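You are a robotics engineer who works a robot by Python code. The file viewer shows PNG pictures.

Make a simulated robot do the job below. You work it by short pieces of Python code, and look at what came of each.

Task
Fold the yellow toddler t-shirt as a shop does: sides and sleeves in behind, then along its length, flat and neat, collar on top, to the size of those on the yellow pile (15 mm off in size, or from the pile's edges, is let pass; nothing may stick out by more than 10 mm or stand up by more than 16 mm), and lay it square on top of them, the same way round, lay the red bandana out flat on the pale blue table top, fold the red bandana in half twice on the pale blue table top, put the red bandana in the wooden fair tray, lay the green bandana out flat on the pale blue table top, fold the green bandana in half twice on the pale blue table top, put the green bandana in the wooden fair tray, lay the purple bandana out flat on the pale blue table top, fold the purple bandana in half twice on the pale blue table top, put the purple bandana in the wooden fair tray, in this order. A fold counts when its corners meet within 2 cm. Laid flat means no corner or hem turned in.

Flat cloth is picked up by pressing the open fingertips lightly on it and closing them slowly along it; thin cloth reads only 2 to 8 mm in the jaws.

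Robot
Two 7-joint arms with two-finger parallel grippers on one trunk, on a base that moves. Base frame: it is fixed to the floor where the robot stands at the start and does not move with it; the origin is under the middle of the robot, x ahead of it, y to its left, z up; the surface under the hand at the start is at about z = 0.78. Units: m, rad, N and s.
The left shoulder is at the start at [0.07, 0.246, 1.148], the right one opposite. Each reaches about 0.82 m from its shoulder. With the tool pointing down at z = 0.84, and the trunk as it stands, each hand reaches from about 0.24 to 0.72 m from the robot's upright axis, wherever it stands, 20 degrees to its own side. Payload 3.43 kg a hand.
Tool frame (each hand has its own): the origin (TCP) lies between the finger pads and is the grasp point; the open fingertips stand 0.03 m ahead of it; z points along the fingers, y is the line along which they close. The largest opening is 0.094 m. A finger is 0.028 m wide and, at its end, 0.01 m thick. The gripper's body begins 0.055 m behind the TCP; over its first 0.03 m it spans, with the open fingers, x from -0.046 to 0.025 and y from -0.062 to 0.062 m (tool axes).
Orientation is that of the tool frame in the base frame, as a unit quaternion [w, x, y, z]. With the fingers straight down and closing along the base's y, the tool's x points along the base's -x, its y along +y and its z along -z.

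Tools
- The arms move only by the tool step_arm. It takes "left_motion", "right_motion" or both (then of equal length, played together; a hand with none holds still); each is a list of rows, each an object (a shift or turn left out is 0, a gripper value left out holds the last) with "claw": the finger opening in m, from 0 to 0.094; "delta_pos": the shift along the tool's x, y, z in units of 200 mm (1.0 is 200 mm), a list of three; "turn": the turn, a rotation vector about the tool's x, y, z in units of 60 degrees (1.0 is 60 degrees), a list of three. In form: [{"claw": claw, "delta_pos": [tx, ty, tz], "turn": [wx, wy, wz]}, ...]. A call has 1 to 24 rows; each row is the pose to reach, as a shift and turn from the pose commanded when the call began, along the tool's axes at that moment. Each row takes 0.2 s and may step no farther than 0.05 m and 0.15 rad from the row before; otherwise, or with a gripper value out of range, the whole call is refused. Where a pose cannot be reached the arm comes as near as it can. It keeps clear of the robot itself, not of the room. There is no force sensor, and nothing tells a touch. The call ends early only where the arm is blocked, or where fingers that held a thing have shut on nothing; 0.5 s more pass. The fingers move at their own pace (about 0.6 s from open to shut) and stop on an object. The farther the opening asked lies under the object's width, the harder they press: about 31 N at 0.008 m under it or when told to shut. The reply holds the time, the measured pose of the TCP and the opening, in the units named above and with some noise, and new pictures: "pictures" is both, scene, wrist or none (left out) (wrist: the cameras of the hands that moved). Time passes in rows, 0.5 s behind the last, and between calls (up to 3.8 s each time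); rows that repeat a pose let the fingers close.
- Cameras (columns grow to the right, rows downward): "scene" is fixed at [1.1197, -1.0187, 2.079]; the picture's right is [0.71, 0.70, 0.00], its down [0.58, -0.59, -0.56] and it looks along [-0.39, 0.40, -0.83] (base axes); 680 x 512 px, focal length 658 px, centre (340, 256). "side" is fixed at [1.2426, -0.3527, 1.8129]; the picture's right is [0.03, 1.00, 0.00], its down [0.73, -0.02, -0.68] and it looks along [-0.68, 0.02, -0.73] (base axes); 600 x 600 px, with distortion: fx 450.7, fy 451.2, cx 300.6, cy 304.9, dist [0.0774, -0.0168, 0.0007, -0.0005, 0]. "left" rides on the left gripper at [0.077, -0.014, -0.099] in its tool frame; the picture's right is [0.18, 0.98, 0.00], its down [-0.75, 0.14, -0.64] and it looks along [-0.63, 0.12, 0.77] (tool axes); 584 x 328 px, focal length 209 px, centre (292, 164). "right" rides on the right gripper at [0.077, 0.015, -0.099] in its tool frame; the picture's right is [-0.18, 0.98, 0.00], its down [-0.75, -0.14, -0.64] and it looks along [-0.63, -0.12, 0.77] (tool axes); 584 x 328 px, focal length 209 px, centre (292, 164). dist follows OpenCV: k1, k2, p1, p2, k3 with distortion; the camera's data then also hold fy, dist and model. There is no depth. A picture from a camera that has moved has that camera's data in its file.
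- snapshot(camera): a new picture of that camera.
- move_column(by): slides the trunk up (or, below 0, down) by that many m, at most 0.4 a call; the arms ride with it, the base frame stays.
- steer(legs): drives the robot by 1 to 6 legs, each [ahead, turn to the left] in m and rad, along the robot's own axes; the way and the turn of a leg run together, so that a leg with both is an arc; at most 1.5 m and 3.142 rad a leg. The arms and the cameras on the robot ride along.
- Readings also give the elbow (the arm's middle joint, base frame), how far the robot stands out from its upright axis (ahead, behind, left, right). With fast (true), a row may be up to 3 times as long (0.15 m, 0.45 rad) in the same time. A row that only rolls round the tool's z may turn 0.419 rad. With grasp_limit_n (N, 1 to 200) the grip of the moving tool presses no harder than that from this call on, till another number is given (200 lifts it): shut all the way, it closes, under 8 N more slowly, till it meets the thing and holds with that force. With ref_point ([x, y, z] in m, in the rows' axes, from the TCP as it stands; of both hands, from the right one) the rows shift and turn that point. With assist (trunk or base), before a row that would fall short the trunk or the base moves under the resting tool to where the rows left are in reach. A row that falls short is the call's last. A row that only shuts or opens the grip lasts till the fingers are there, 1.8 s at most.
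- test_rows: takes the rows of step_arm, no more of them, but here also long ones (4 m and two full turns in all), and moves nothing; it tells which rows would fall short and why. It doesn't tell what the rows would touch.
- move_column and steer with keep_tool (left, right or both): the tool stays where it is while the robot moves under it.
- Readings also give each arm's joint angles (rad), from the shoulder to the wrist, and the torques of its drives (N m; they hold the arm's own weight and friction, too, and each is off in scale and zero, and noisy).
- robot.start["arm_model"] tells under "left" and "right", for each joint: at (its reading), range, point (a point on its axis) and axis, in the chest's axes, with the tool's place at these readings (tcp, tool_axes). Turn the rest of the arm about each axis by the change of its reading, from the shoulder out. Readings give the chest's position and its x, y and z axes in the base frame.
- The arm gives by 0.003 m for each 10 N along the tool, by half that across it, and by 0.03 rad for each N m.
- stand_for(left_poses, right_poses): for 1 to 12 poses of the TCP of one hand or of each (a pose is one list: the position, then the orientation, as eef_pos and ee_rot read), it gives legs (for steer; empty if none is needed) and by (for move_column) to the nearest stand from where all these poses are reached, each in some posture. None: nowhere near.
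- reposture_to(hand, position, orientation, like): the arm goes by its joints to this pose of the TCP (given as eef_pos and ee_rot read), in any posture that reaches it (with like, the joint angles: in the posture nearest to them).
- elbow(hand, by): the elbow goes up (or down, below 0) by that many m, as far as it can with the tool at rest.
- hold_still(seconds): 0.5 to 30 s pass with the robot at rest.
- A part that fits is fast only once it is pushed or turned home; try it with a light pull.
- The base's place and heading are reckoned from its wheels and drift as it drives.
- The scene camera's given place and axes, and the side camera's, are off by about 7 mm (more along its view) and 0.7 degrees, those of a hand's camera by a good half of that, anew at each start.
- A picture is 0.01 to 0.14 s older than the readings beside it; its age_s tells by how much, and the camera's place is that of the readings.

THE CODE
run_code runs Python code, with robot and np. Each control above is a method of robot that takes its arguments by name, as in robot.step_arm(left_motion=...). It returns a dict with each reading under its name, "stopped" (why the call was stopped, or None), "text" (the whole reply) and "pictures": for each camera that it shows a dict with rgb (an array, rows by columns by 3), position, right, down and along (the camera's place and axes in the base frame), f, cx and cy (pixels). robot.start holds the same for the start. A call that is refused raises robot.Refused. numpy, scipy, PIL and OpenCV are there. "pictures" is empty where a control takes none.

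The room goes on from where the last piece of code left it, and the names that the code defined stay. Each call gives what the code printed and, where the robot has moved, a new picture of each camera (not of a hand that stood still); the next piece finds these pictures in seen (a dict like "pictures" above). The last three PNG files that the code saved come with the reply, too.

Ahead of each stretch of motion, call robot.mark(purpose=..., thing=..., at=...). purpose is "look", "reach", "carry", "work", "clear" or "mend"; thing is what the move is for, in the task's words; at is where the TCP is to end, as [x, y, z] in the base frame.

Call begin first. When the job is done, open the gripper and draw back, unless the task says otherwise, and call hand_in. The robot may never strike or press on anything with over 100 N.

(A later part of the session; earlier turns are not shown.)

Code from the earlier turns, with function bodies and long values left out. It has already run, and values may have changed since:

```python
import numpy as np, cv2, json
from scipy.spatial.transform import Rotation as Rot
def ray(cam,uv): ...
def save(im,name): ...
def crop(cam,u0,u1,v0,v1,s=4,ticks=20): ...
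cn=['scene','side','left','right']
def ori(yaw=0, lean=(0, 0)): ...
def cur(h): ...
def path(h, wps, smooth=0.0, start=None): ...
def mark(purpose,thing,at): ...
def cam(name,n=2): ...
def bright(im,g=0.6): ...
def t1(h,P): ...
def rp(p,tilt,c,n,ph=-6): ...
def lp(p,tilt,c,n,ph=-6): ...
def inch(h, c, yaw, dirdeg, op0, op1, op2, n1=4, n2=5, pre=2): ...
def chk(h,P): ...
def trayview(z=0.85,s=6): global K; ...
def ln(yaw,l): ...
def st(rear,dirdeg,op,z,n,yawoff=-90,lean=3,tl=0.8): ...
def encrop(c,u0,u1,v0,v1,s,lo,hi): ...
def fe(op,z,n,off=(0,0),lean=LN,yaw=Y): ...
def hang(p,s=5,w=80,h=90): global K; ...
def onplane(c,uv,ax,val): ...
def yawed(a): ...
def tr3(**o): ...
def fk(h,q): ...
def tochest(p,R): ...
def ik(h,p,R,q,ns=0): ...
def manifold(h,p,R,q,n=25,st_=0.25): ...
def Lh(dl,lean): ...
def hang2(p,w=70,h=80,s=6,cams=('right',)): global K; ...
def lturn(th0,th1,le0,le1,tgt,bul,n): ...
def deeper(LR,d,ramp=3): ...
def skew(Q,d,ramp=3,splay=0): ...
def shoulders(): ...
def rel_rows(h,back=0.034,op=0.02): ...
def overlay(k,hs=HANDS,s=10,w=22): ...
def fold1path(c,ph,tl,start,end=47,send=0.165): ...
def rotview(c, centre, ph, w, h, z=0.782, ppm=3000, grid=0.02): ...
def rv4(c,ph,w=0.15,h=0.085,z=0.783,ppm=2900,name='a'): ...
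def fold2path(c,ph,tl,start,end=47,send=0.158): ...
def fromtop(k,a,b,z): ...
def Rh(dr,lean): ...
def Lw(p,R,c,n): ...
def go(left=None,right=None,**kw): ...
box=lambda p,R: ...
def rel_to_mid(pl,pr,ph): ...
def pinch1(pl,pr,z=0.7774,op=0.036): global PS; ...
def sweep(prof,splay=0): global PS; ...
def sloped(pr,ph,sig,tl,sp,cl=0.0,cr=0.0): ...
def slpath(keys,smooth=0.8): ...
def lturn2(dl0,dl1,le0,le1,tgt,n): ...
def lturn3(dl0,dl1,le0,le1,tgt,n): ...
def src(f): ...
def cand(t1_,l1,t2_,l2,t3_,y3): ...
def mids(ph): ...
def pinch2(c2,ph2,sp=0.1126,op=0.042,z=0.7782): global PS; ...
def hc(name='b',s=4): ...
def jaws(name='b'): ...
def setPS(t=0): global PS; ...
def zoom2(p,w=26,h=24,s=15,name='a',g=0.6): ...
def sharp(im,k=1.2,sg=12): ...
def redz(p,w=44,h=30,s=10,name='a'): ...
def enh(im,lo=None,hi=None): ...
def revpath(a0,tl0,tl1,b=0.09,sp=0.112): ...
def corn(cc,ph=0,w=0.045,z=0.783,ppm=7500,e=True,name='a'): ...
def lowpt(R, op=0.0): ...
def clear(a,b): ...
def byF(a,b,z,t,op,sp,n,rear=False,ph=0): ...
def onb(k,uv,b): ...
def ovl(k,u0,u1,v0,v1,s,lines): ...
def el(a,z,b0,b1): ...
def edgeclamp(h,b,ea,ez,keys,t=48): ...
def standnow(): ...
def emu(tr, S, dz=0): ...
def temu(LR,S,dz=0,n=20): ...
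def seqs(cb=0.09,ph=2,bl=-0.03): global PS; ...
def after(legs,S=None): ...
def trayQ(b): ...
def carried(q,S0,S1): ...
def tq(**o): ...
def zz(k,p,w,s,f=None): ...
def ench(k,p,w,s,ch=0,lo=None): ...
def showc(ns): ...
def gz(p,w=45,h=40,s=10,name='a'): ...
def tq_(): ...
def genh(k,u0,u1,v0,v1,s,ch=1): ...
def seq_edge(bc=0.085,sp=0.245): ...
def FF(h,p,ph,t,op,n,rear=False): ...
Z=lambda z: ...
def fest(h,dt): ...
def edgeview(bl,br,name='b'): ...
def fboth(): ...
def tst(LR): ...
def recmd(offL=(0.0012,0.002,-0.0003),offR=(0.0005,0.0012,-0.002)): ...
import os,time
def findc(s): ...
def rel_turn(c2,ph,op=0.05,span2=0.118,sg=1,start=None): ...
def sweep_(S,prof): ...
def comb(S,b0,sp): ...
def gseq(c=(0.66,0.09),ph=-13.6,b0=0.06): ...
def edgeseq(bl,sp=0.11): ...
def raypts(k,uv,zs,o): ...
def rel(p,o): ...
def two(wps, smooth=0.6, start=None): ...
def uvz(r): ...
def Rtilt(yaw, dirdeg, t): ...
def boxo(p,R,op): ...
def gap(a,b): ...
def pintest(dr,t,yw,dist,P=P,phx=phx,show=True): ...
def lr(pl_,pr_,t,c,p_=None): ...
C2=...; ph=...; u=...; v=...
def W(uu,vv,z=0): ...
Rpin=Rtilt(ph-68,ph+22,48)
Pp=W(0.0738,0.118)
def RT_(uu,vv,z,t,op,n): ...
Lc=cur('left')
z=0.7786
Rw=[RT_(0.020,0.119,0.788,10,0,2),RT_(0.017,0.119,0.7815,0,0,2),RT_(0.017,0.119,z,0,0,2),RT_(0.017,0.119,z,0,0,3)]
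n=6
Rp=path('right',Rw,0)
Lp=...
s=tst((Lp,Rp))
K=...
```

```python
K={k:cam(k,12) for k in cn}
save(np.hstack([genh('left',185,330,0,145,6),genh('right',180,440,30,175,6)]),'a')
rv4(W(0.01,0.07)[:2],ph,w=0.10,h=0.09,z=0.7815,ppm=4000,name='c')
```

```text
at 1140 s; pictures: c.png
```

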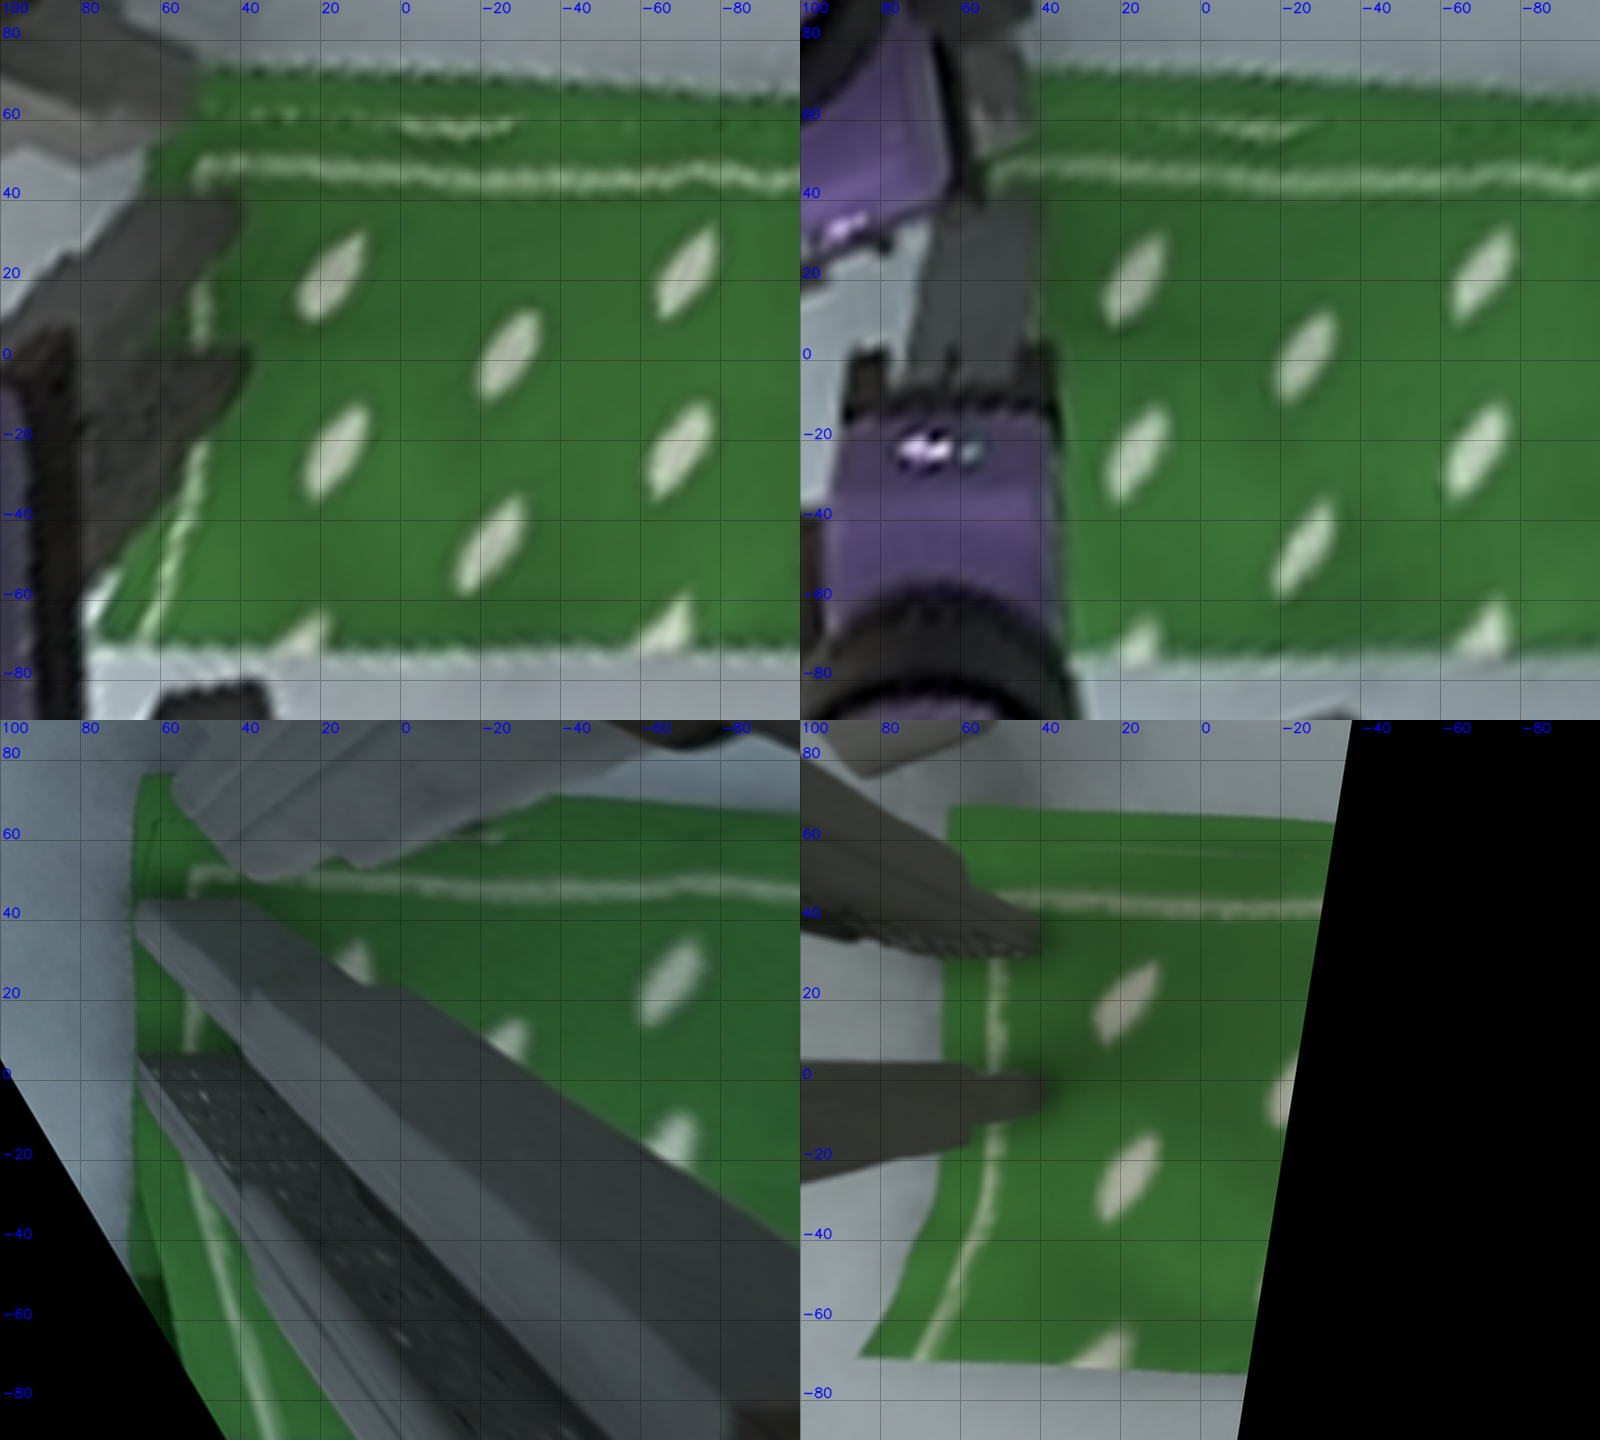

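```python
Pq=W(0.0655,0.118)
Rp=path('right',[RT_(0.030,0.119,0.7845,3,0.028,2),RT_(0.008,0.119,0.787,6,0.012,3),RT_(-0.006,0.119,0.787,0,0.0,3),RT_(-0.012,0.119,0.7838,0,0.0,2),RT_(-0.040,0.119,0.7836,0,0.0,4),RT_(-0.054,0.119,0.7825,0,0.0,2),RT_(-0.056,0.119,0.7785,0,0.0,2),(None,None,None,1)],0)
Lp=path('left',[(None,None,None,3),Lw(Pq+0.006*u+Z(0.79)-lowpt(Rpin),Rpin,0.0,3),Lw(Pq+Z(0.7845)-lowpt(Rpin),Rpin,0.0,1),Lw(Pq+Z(0.7792)-lowpt(Rpin),Rpin,0.0,2),(None,None,None,10)],0)
print([gap(a,b) for a,b in zip(Lp,Rp)]);s=tst((Lp,Rp));print(s)
if 'every' in s:
    mark('mend','green bandana',Rp[-1][0]);go(Lp,Rp)
    K={k:cam(k,8) for k in cn}
    rv4(W(0.0,0.07)[:2],ph,w=0.10,h=0.10,z=0.7815,ppm=3800,name='c')
```

```text
[0.008, 0.009, 0.019, 0.022, 0.024, 0.02, 0.014, 0.015, 0.018, 0.021, 0.028, 0.034, 0.041, 0.048, 0.055, 0.062, 0.063, 0.064, 0.064]
every row is in reach
left at [0.6106 0.2363 0.8082] off mm [2.5 2.3 2.7] rot [ 0.005 -0.005  0.005] grip 0.0 q [ 1.31  0.21  0.71  0.78  0.1  -1.72 -0.5 ]
right at [0.4731 0.2246 0.8114] off mm [0.5 0.1 2.9] rot [-0.002 -0.022  0.017] grip 0.002 q [ 1.21 -0.24  1.1   1.35 -1.5  -1.35  0.55]
at 1144 s; pictures: scene, right, left, side, c.png
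```

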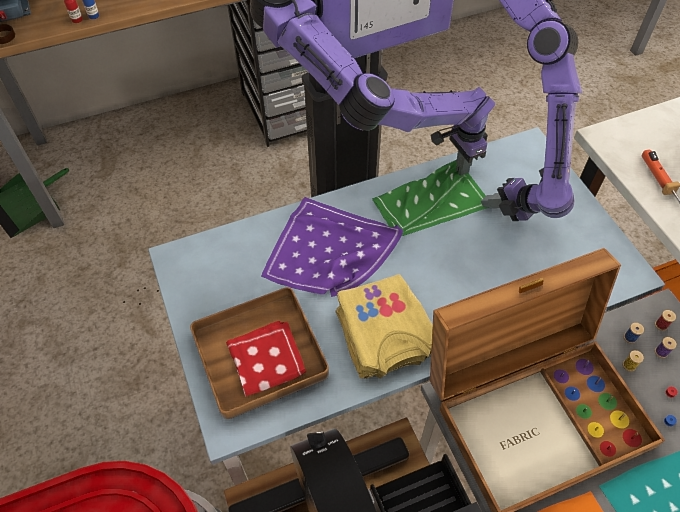

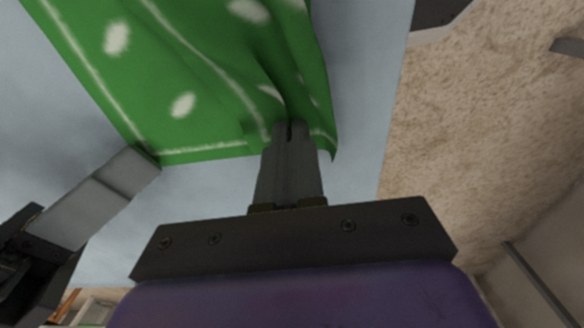

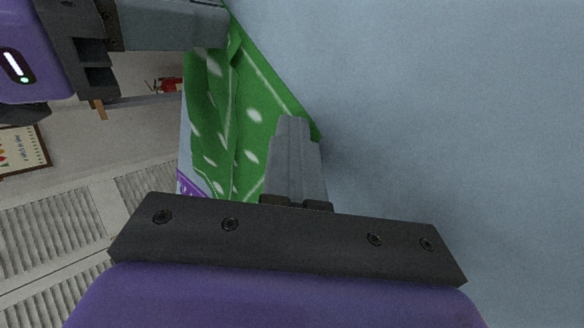

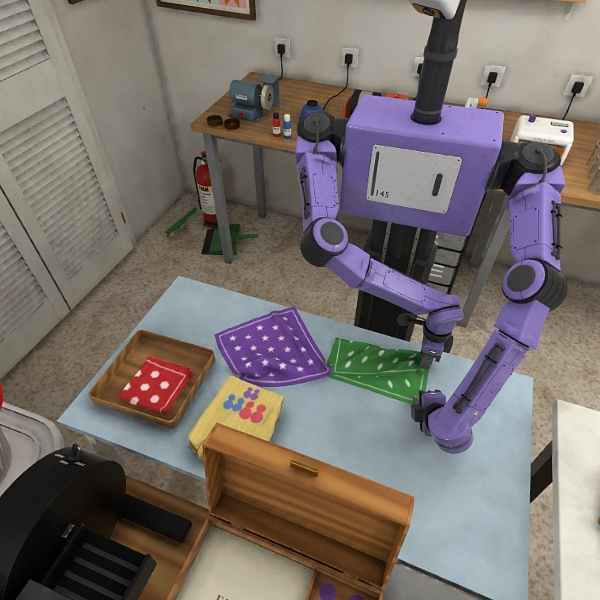

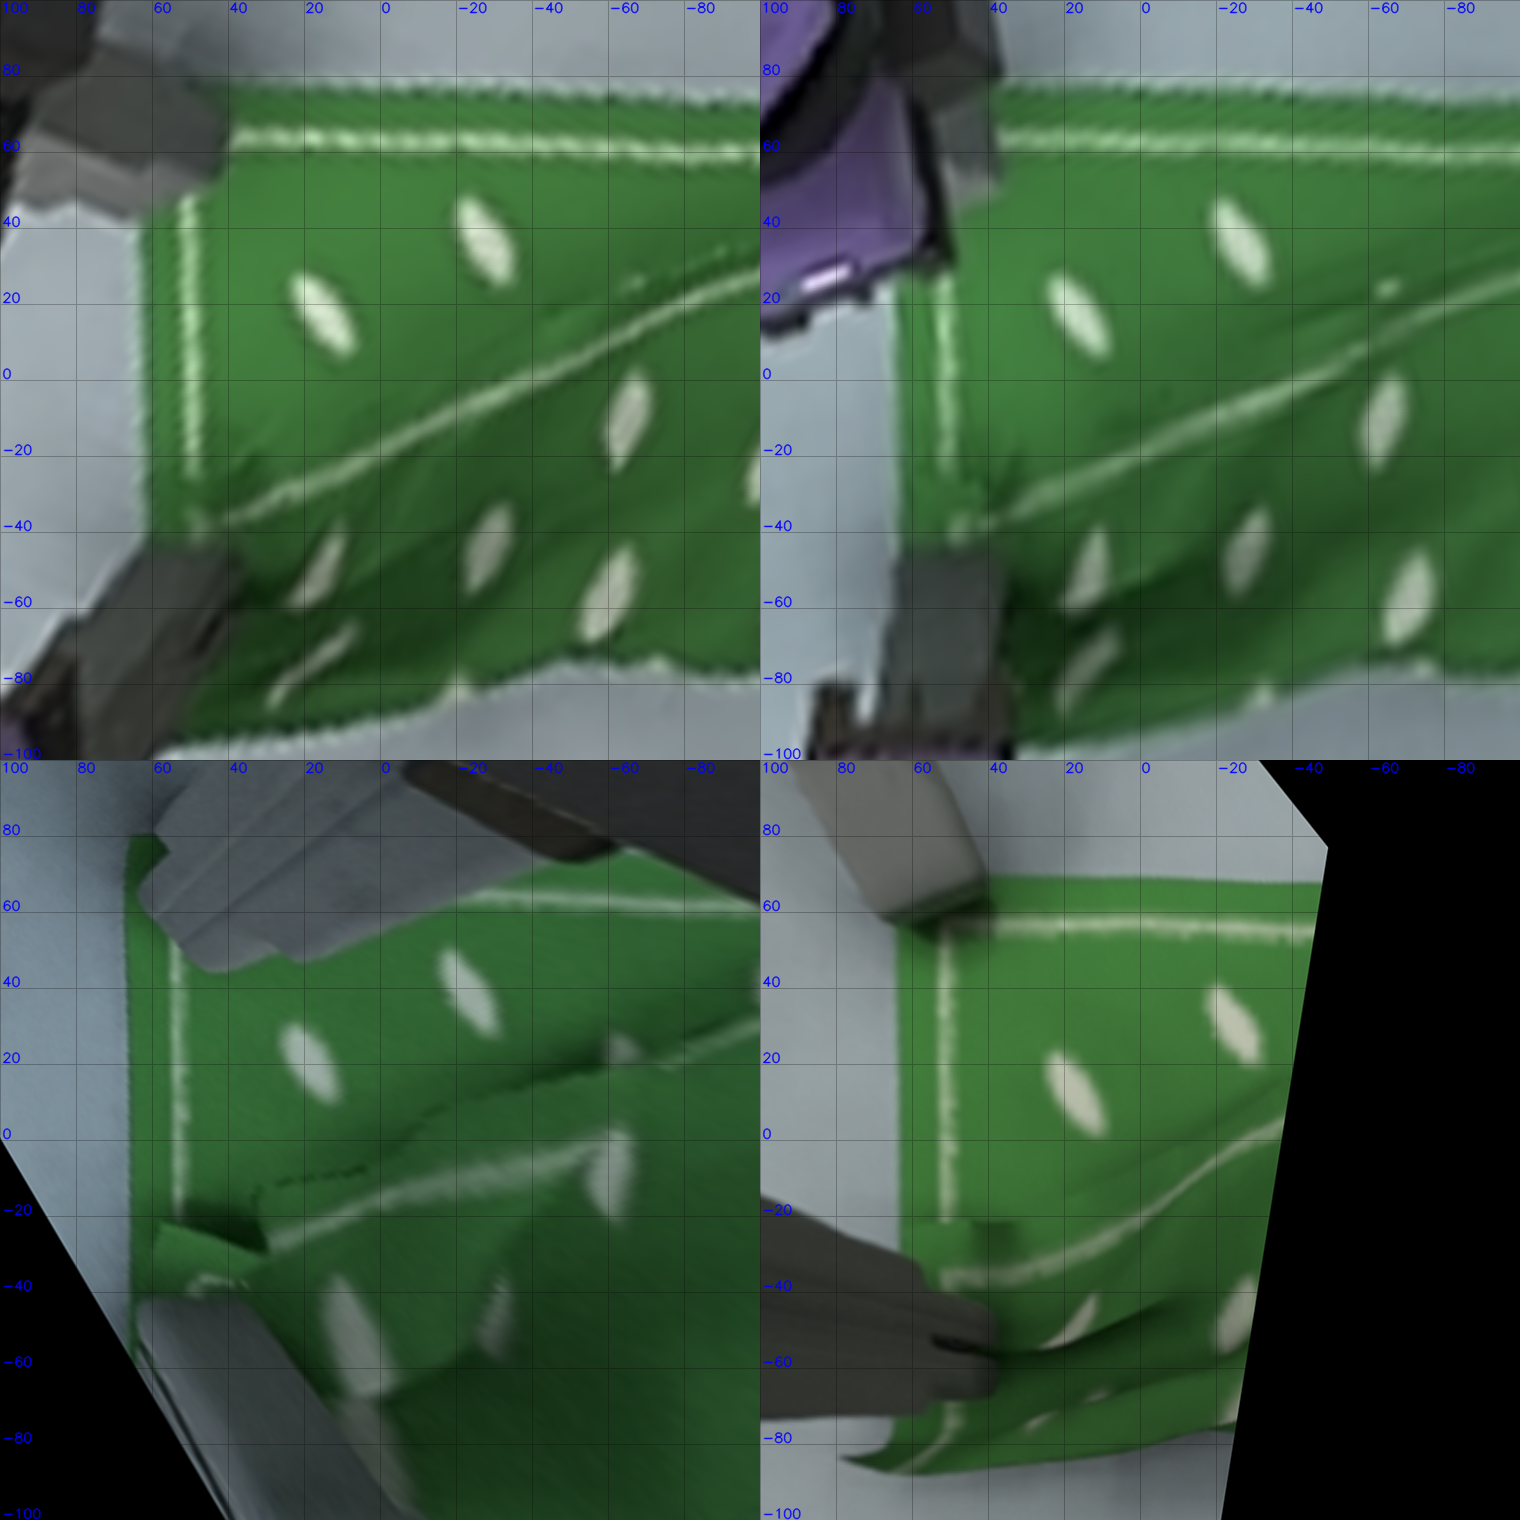

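```python
ims=[rotview(K[k],W(0,0)[:2],ph,0.17,0.11,0.783,4600) for k in('side','scene')];save(np.vstack(ims),'a')
save(genh('right',200,380,0,180,6),'b')
```

```text
at 1144 s; pictures: b.png
```

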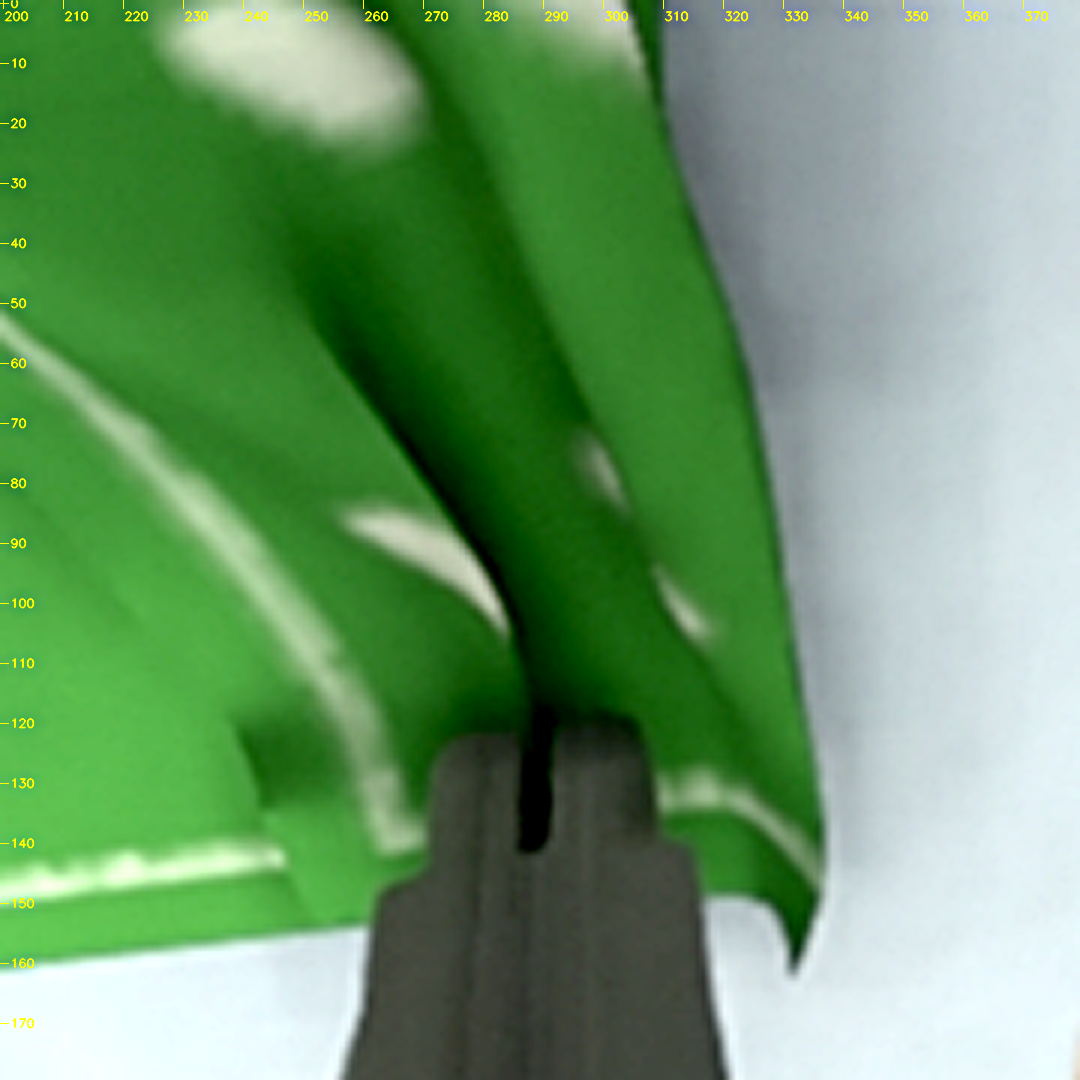

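View /workdir/runs/start0/a.png

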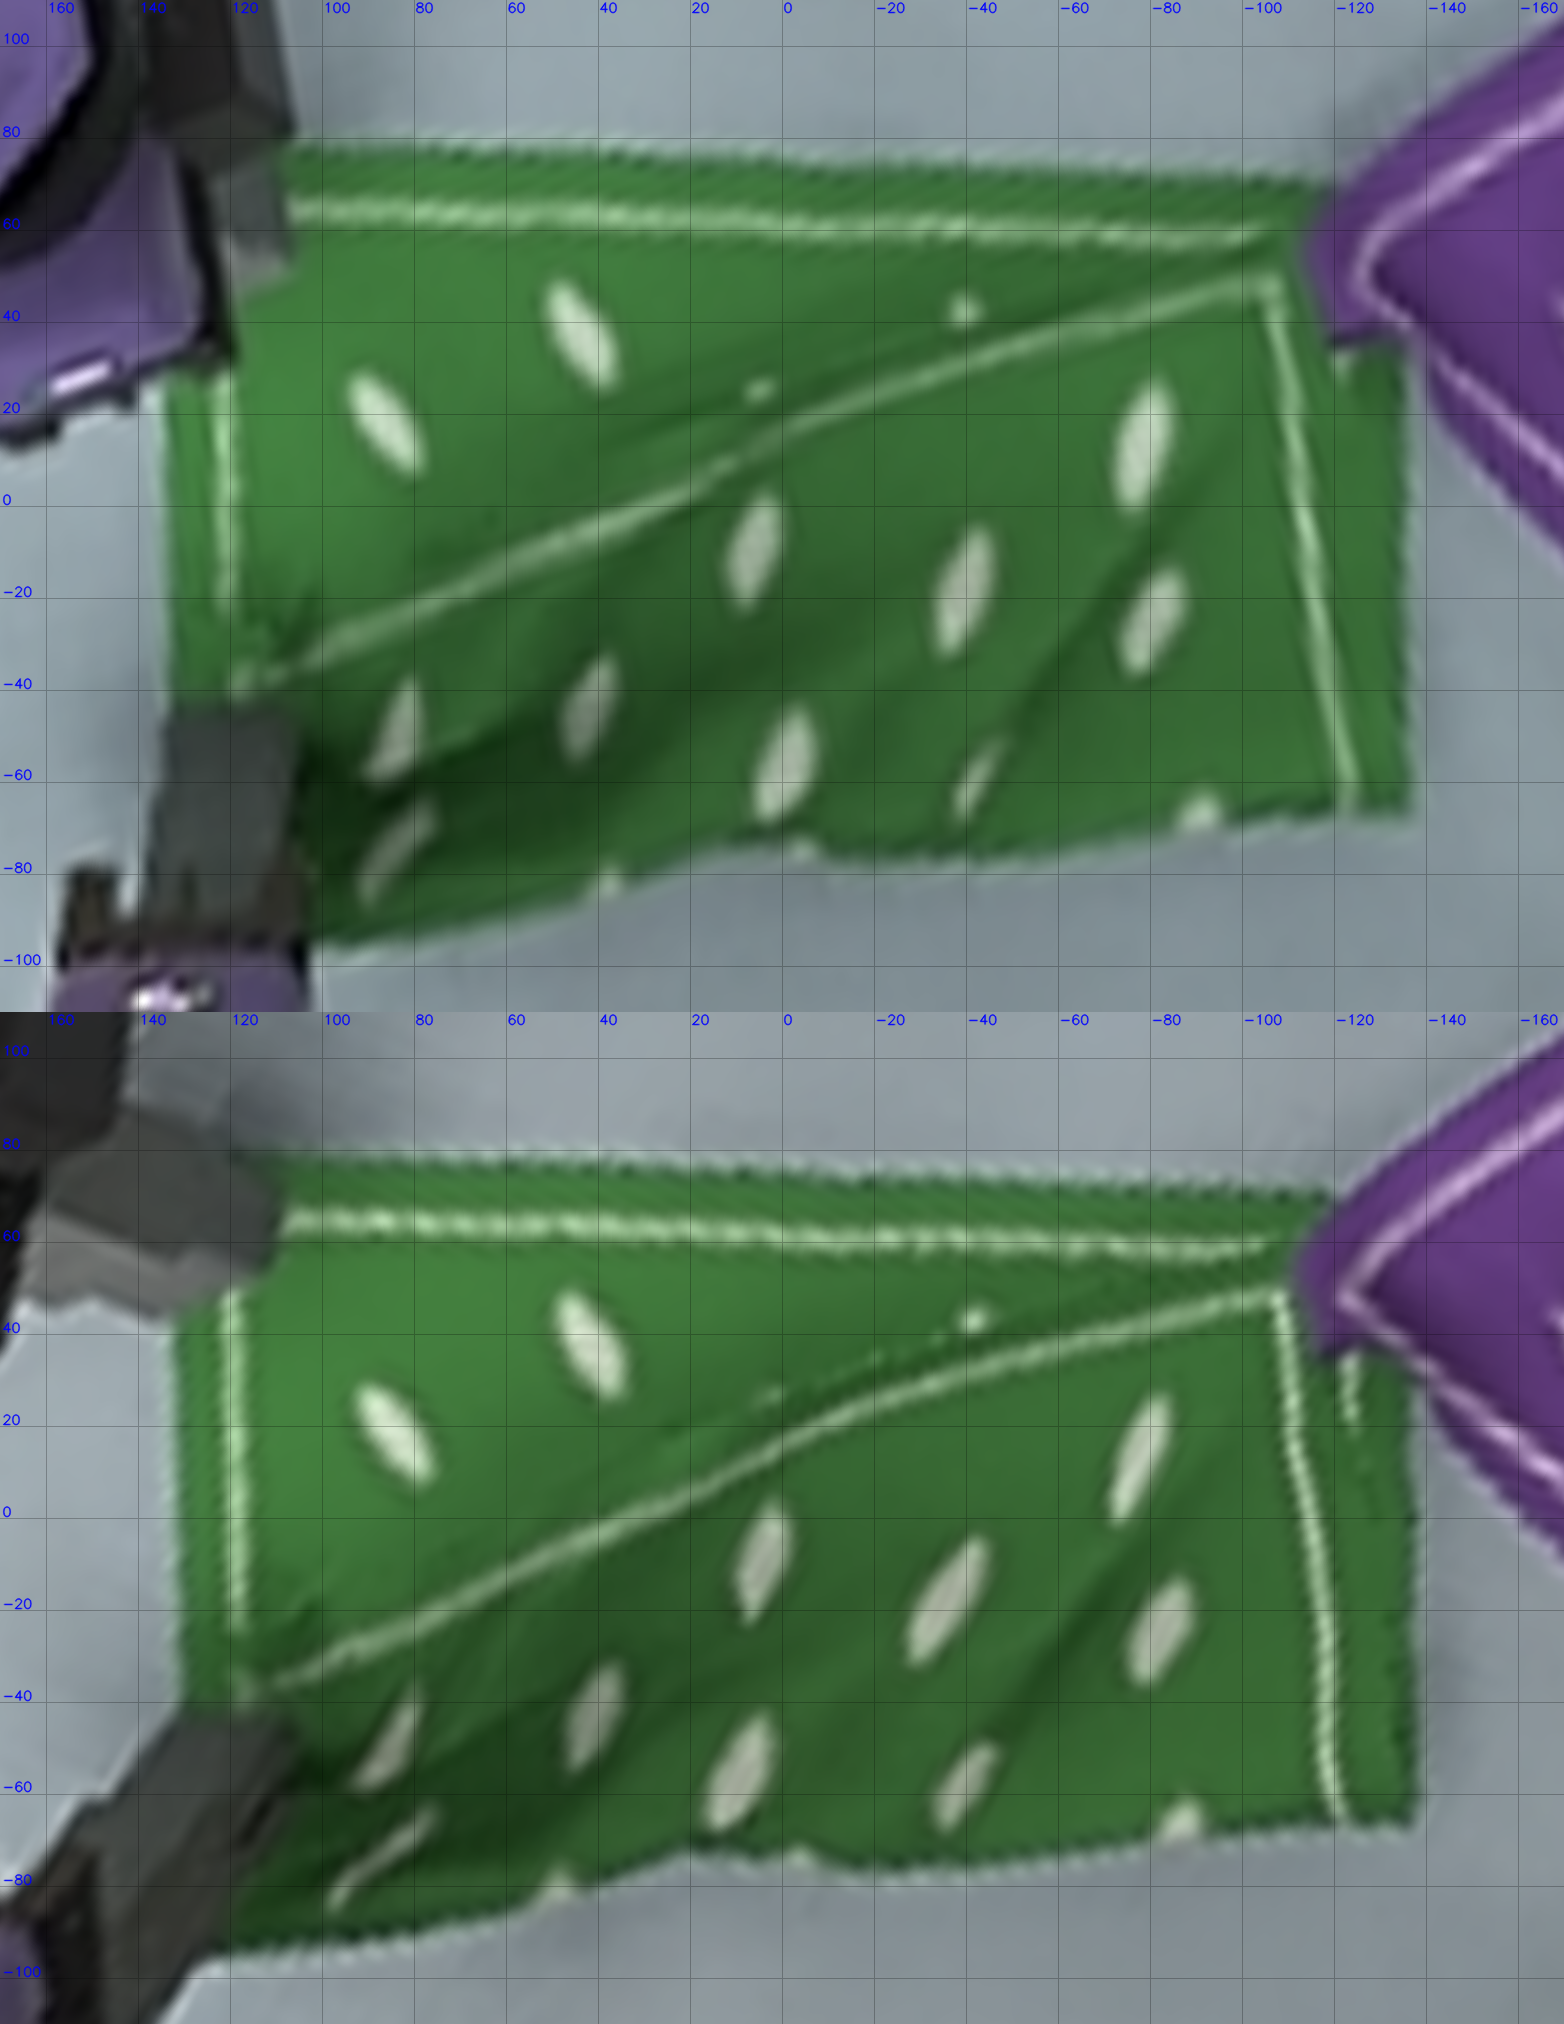

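```python
Rp=path('right',[RT_(-0.052,0.119,0.792,3,0,2),RT_(-0.02,0.119,0.798,12,0,4),RT_(0.012,0.119,0.793,22,0,4),RT_(0.027,0.119,0.789,25,0,3)],0.6)
Lc=cur('left');print([gap(Lc,b) for b in Rp],t1('right',Rp))
mark('mend','green bandana',Rp[-1][0]);go(None,Rp)
K={k:cam(k,10) for k in cn}
save(np.hstack([genh('left',185,330,0,145,6),genh('right',200,420,30,175,6)]),'b')
time.sleep(1.1)
ims=[rotview(K[k],W(0,0)[:2],ph,0.17,0.10,0.783,2800) for k in('side','scene')];save(np.hstack(ims),'a')
```

```text
[0.065, 0.064, 0.06, 0.056, 0.051, 0.047, 0.044, 0.04, 0.035, 0.028, 0.023, 0.018, 0.013] every row is in reach
right at [0.541  0.2279 0.8142] off mm [-1.9  0.9 -2. ] rot [-0.001 -0.008  0.017] grip 0.002 q [ 1.23 -0.29  1.    1.33 -1.88 -1.41  0.81]
at 1147 s; pictures: scene, right, side, a.png
```

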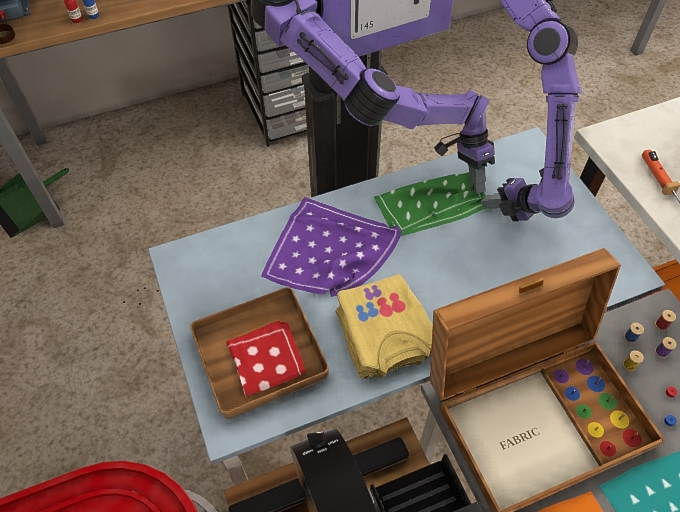

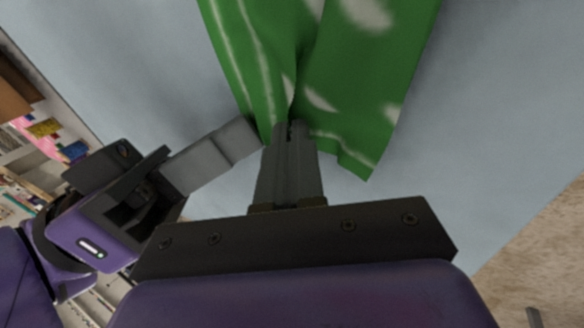

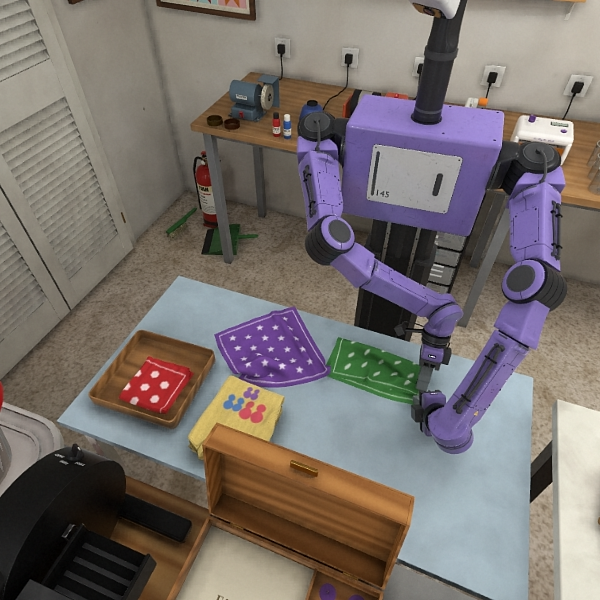

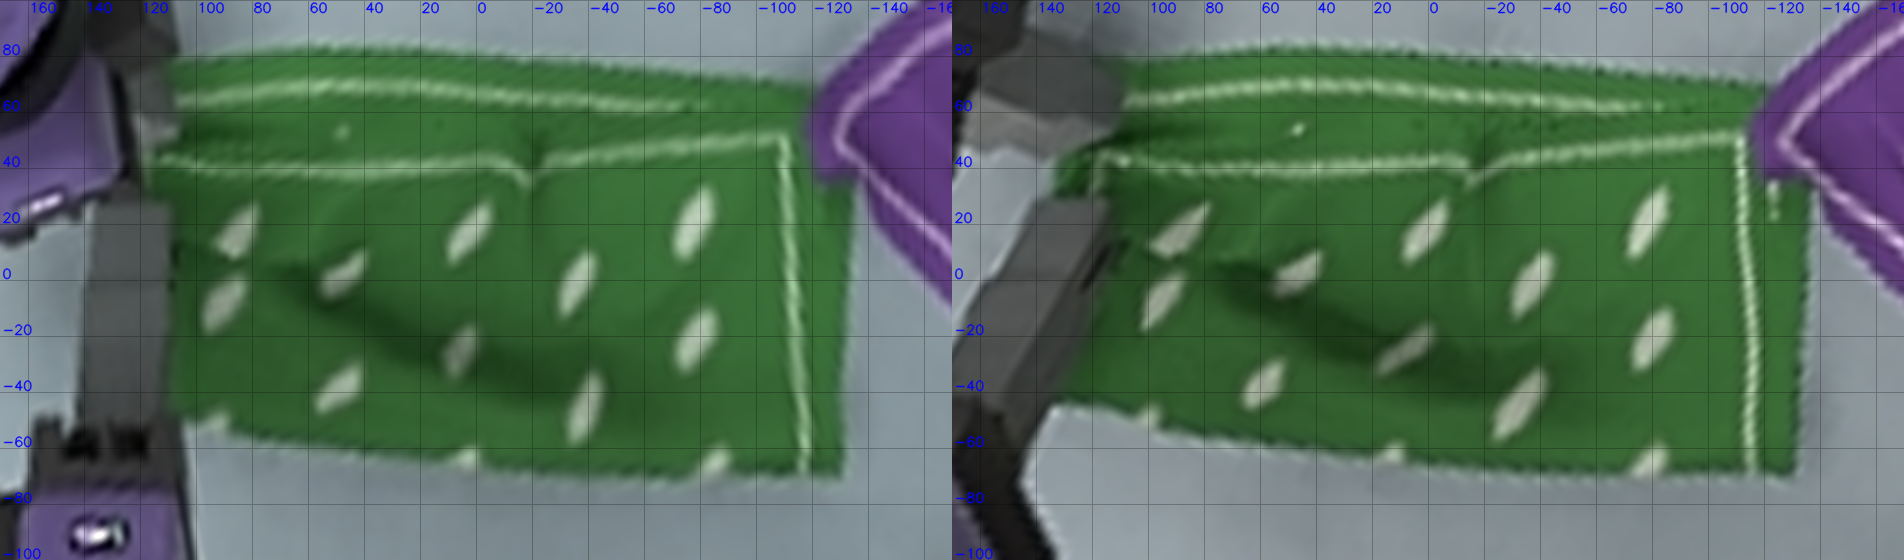

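View /workdir/runs/start0/b.png

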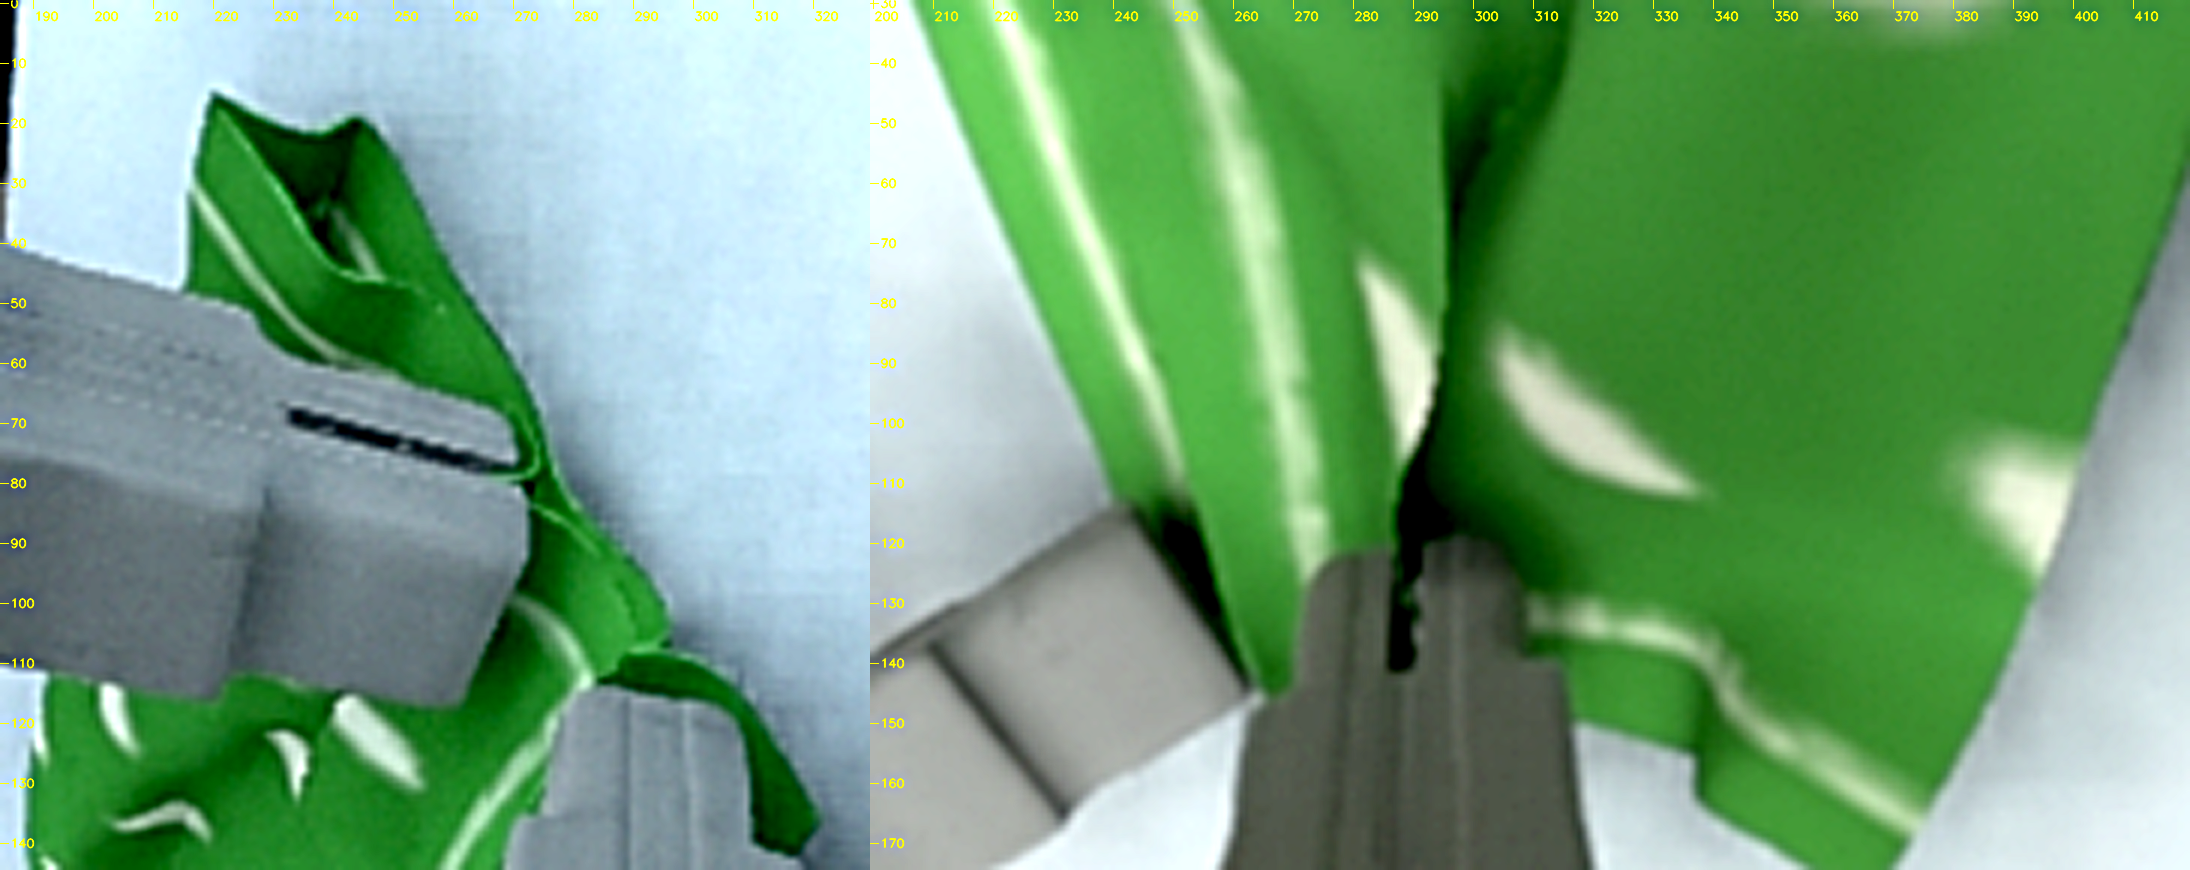

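```python
def prof_(pts,vv,k='left'):
    o=[]
    for uv in pts:
        r=ray(K[k],np.array(uv,float));P0=K[k]['position'];t=(vv-(P0-C2)@v)/(r@v);p=P0+t*r-C2;o.append((round(p@u*1e3),round((p[2]-0.779)*1e3,1)))
    return o
for vv in(0.135,0.139):
    print(vv,'lower',prof_([(220.5,15),(228,19),(236,21.5),(244,19),(251,29),(260,44),(270,60),(275,75),(281,86),(292,95),(296,104),(293,107),(287,109),(296,108),(306,113),(313,126),(321,137)],vv))
    print(vv,'top',prof_([(220.5,15),(232,31),(241,45),(252,47),(262,55),(272,72),(273,84),(286,95),(294,106)],vv))
K={k:cam(k,16) for k in cn}
save(genh('left',255,335,65,145,14),'c')
```

```text
0.135 lower [(-39, 13.0), (-35, 8.9), (-33, 3.2), (-37, -6.3), (-25, -5.9), (-8, -3.8), (9, -2.0), (24, 3.3), (34, 5.0), (43, 1.3), (51, 3.5), (53, 7.7), (54, 13.5), (54, 5.9), (60, 0.7), (71, 2.7), (80, 2.8)]
0.135 top [(-39, 13.0), (-21, 12.9), (-6, 13.8), (-5, 5.6), (4, 1.9), (21, 4.0), (32, 10.4), (42, 6.3), (52, 6.3)]
0.139 lower [(-32, 17.3), (-28, 13.3), (-26, 7.9), (-30, -1.2), (-19, -0.8), (-3, 1.2), (14, 2.9), (28, 8.0), (38, 9.7), (47, 6.1), (54, 8.2), (56, 12.2), (56, 17.7), (57, 10.4), (62, 5.5), (73, 7.5), (81, 7.5)]
0.139 top [(-32, 17.3), (-15, 17.2), (-1, 18.0), (1, 10.2), (9, 6.6), (25, 8.7), (36, 14.8), (46, 10.9), (55, 10.9)]
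at 1147 s; pictures: c.png
```

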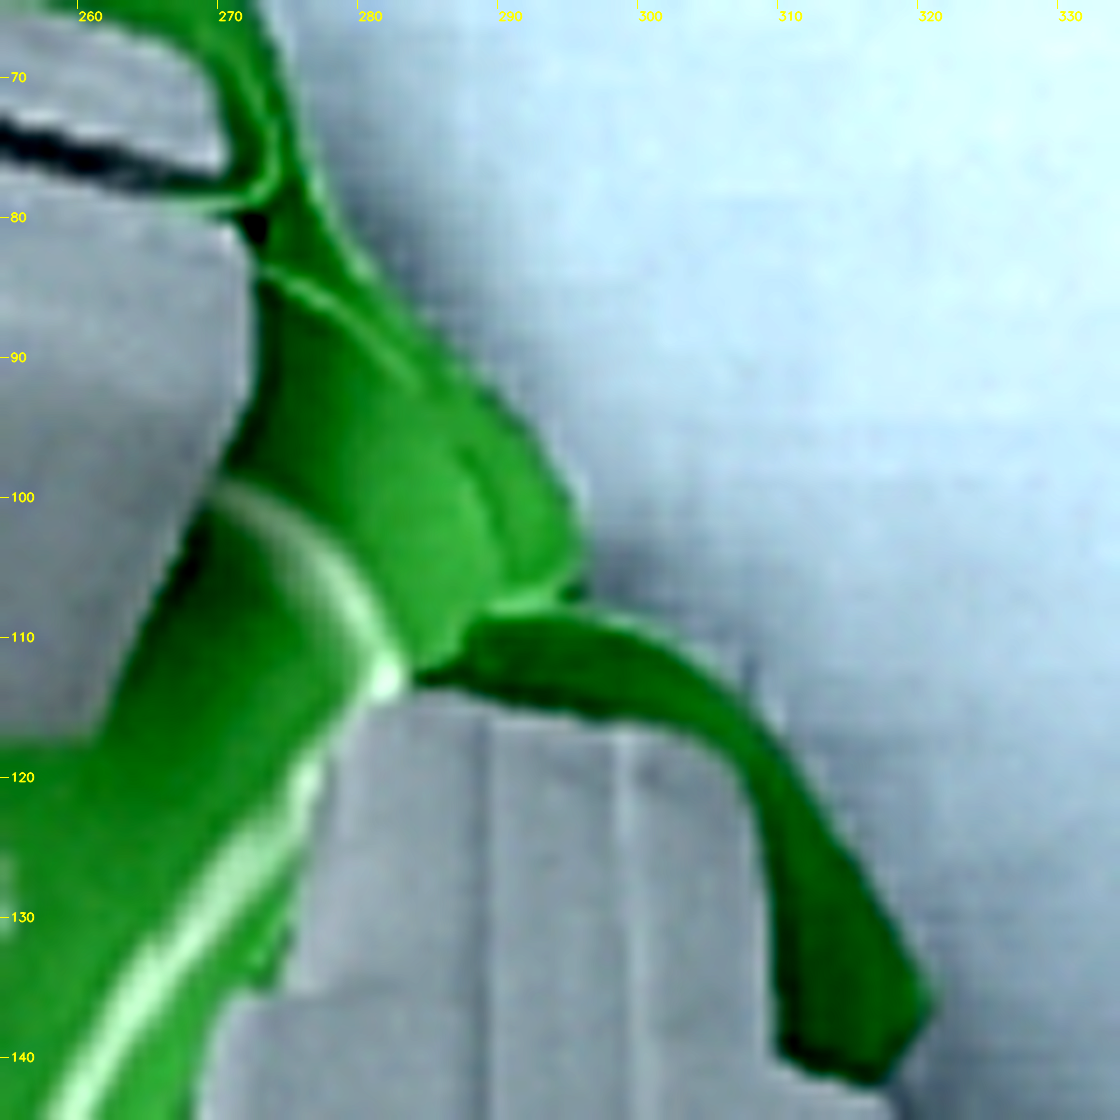

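```python
Rp=path('right',[RT_(0.027,0.119,0.7835,22,0,2),RT_(0.003,0.119,0.7832,20,0,4),RT_(0.0,0.119,0.795,20,0,1),RT_(-0.025,0.117,0.835,20,0,3),RT_(-0.015,0.112,0.878,20,0,3),RT_(0.02,0.108,0.895,22,0,3)],0)
Lc=cur('left');print([gap(Lc,b) for b in Rp],t1('right',Rp))
mark('mend','green bandana',Rp[-1][0]);go(None,Rp)
K={k:cam(k,10) for k in cn}
def pan(*ims):
    H=max(i.shape[0] for i in ims);return np.hstack([np.pad(i,((0,H-i.shape[0]),(0,0),(0,0))) for i in ims])
ims=[rotview(K[k],W(0,0)[:2],ph,0.17,0.10,0.783,2300) for k in('side','scene')]
save(pan(genh('left',90,340,0,200,4),np.vstack(ims)),'a')
```

```text
[0.014, 0.014, 0.02, 0.025, 0.031, 0.036, 0.039, 0.051, 0.064, 0.078, 0.083, 0.084, 0.079, 0.068, 0.057, 0.048] every row is in reach
right at [0.5347 0.2168 0.9211] off mm [-3.   1.  -1.7] rot [-0.    -0.006  0.016] grip 0.002 q [ 1.45 -0.16  1.19  1.63 -1.63 -1.6   0.85]
at 1151 s; pictures: scene, right, side, a.png
```

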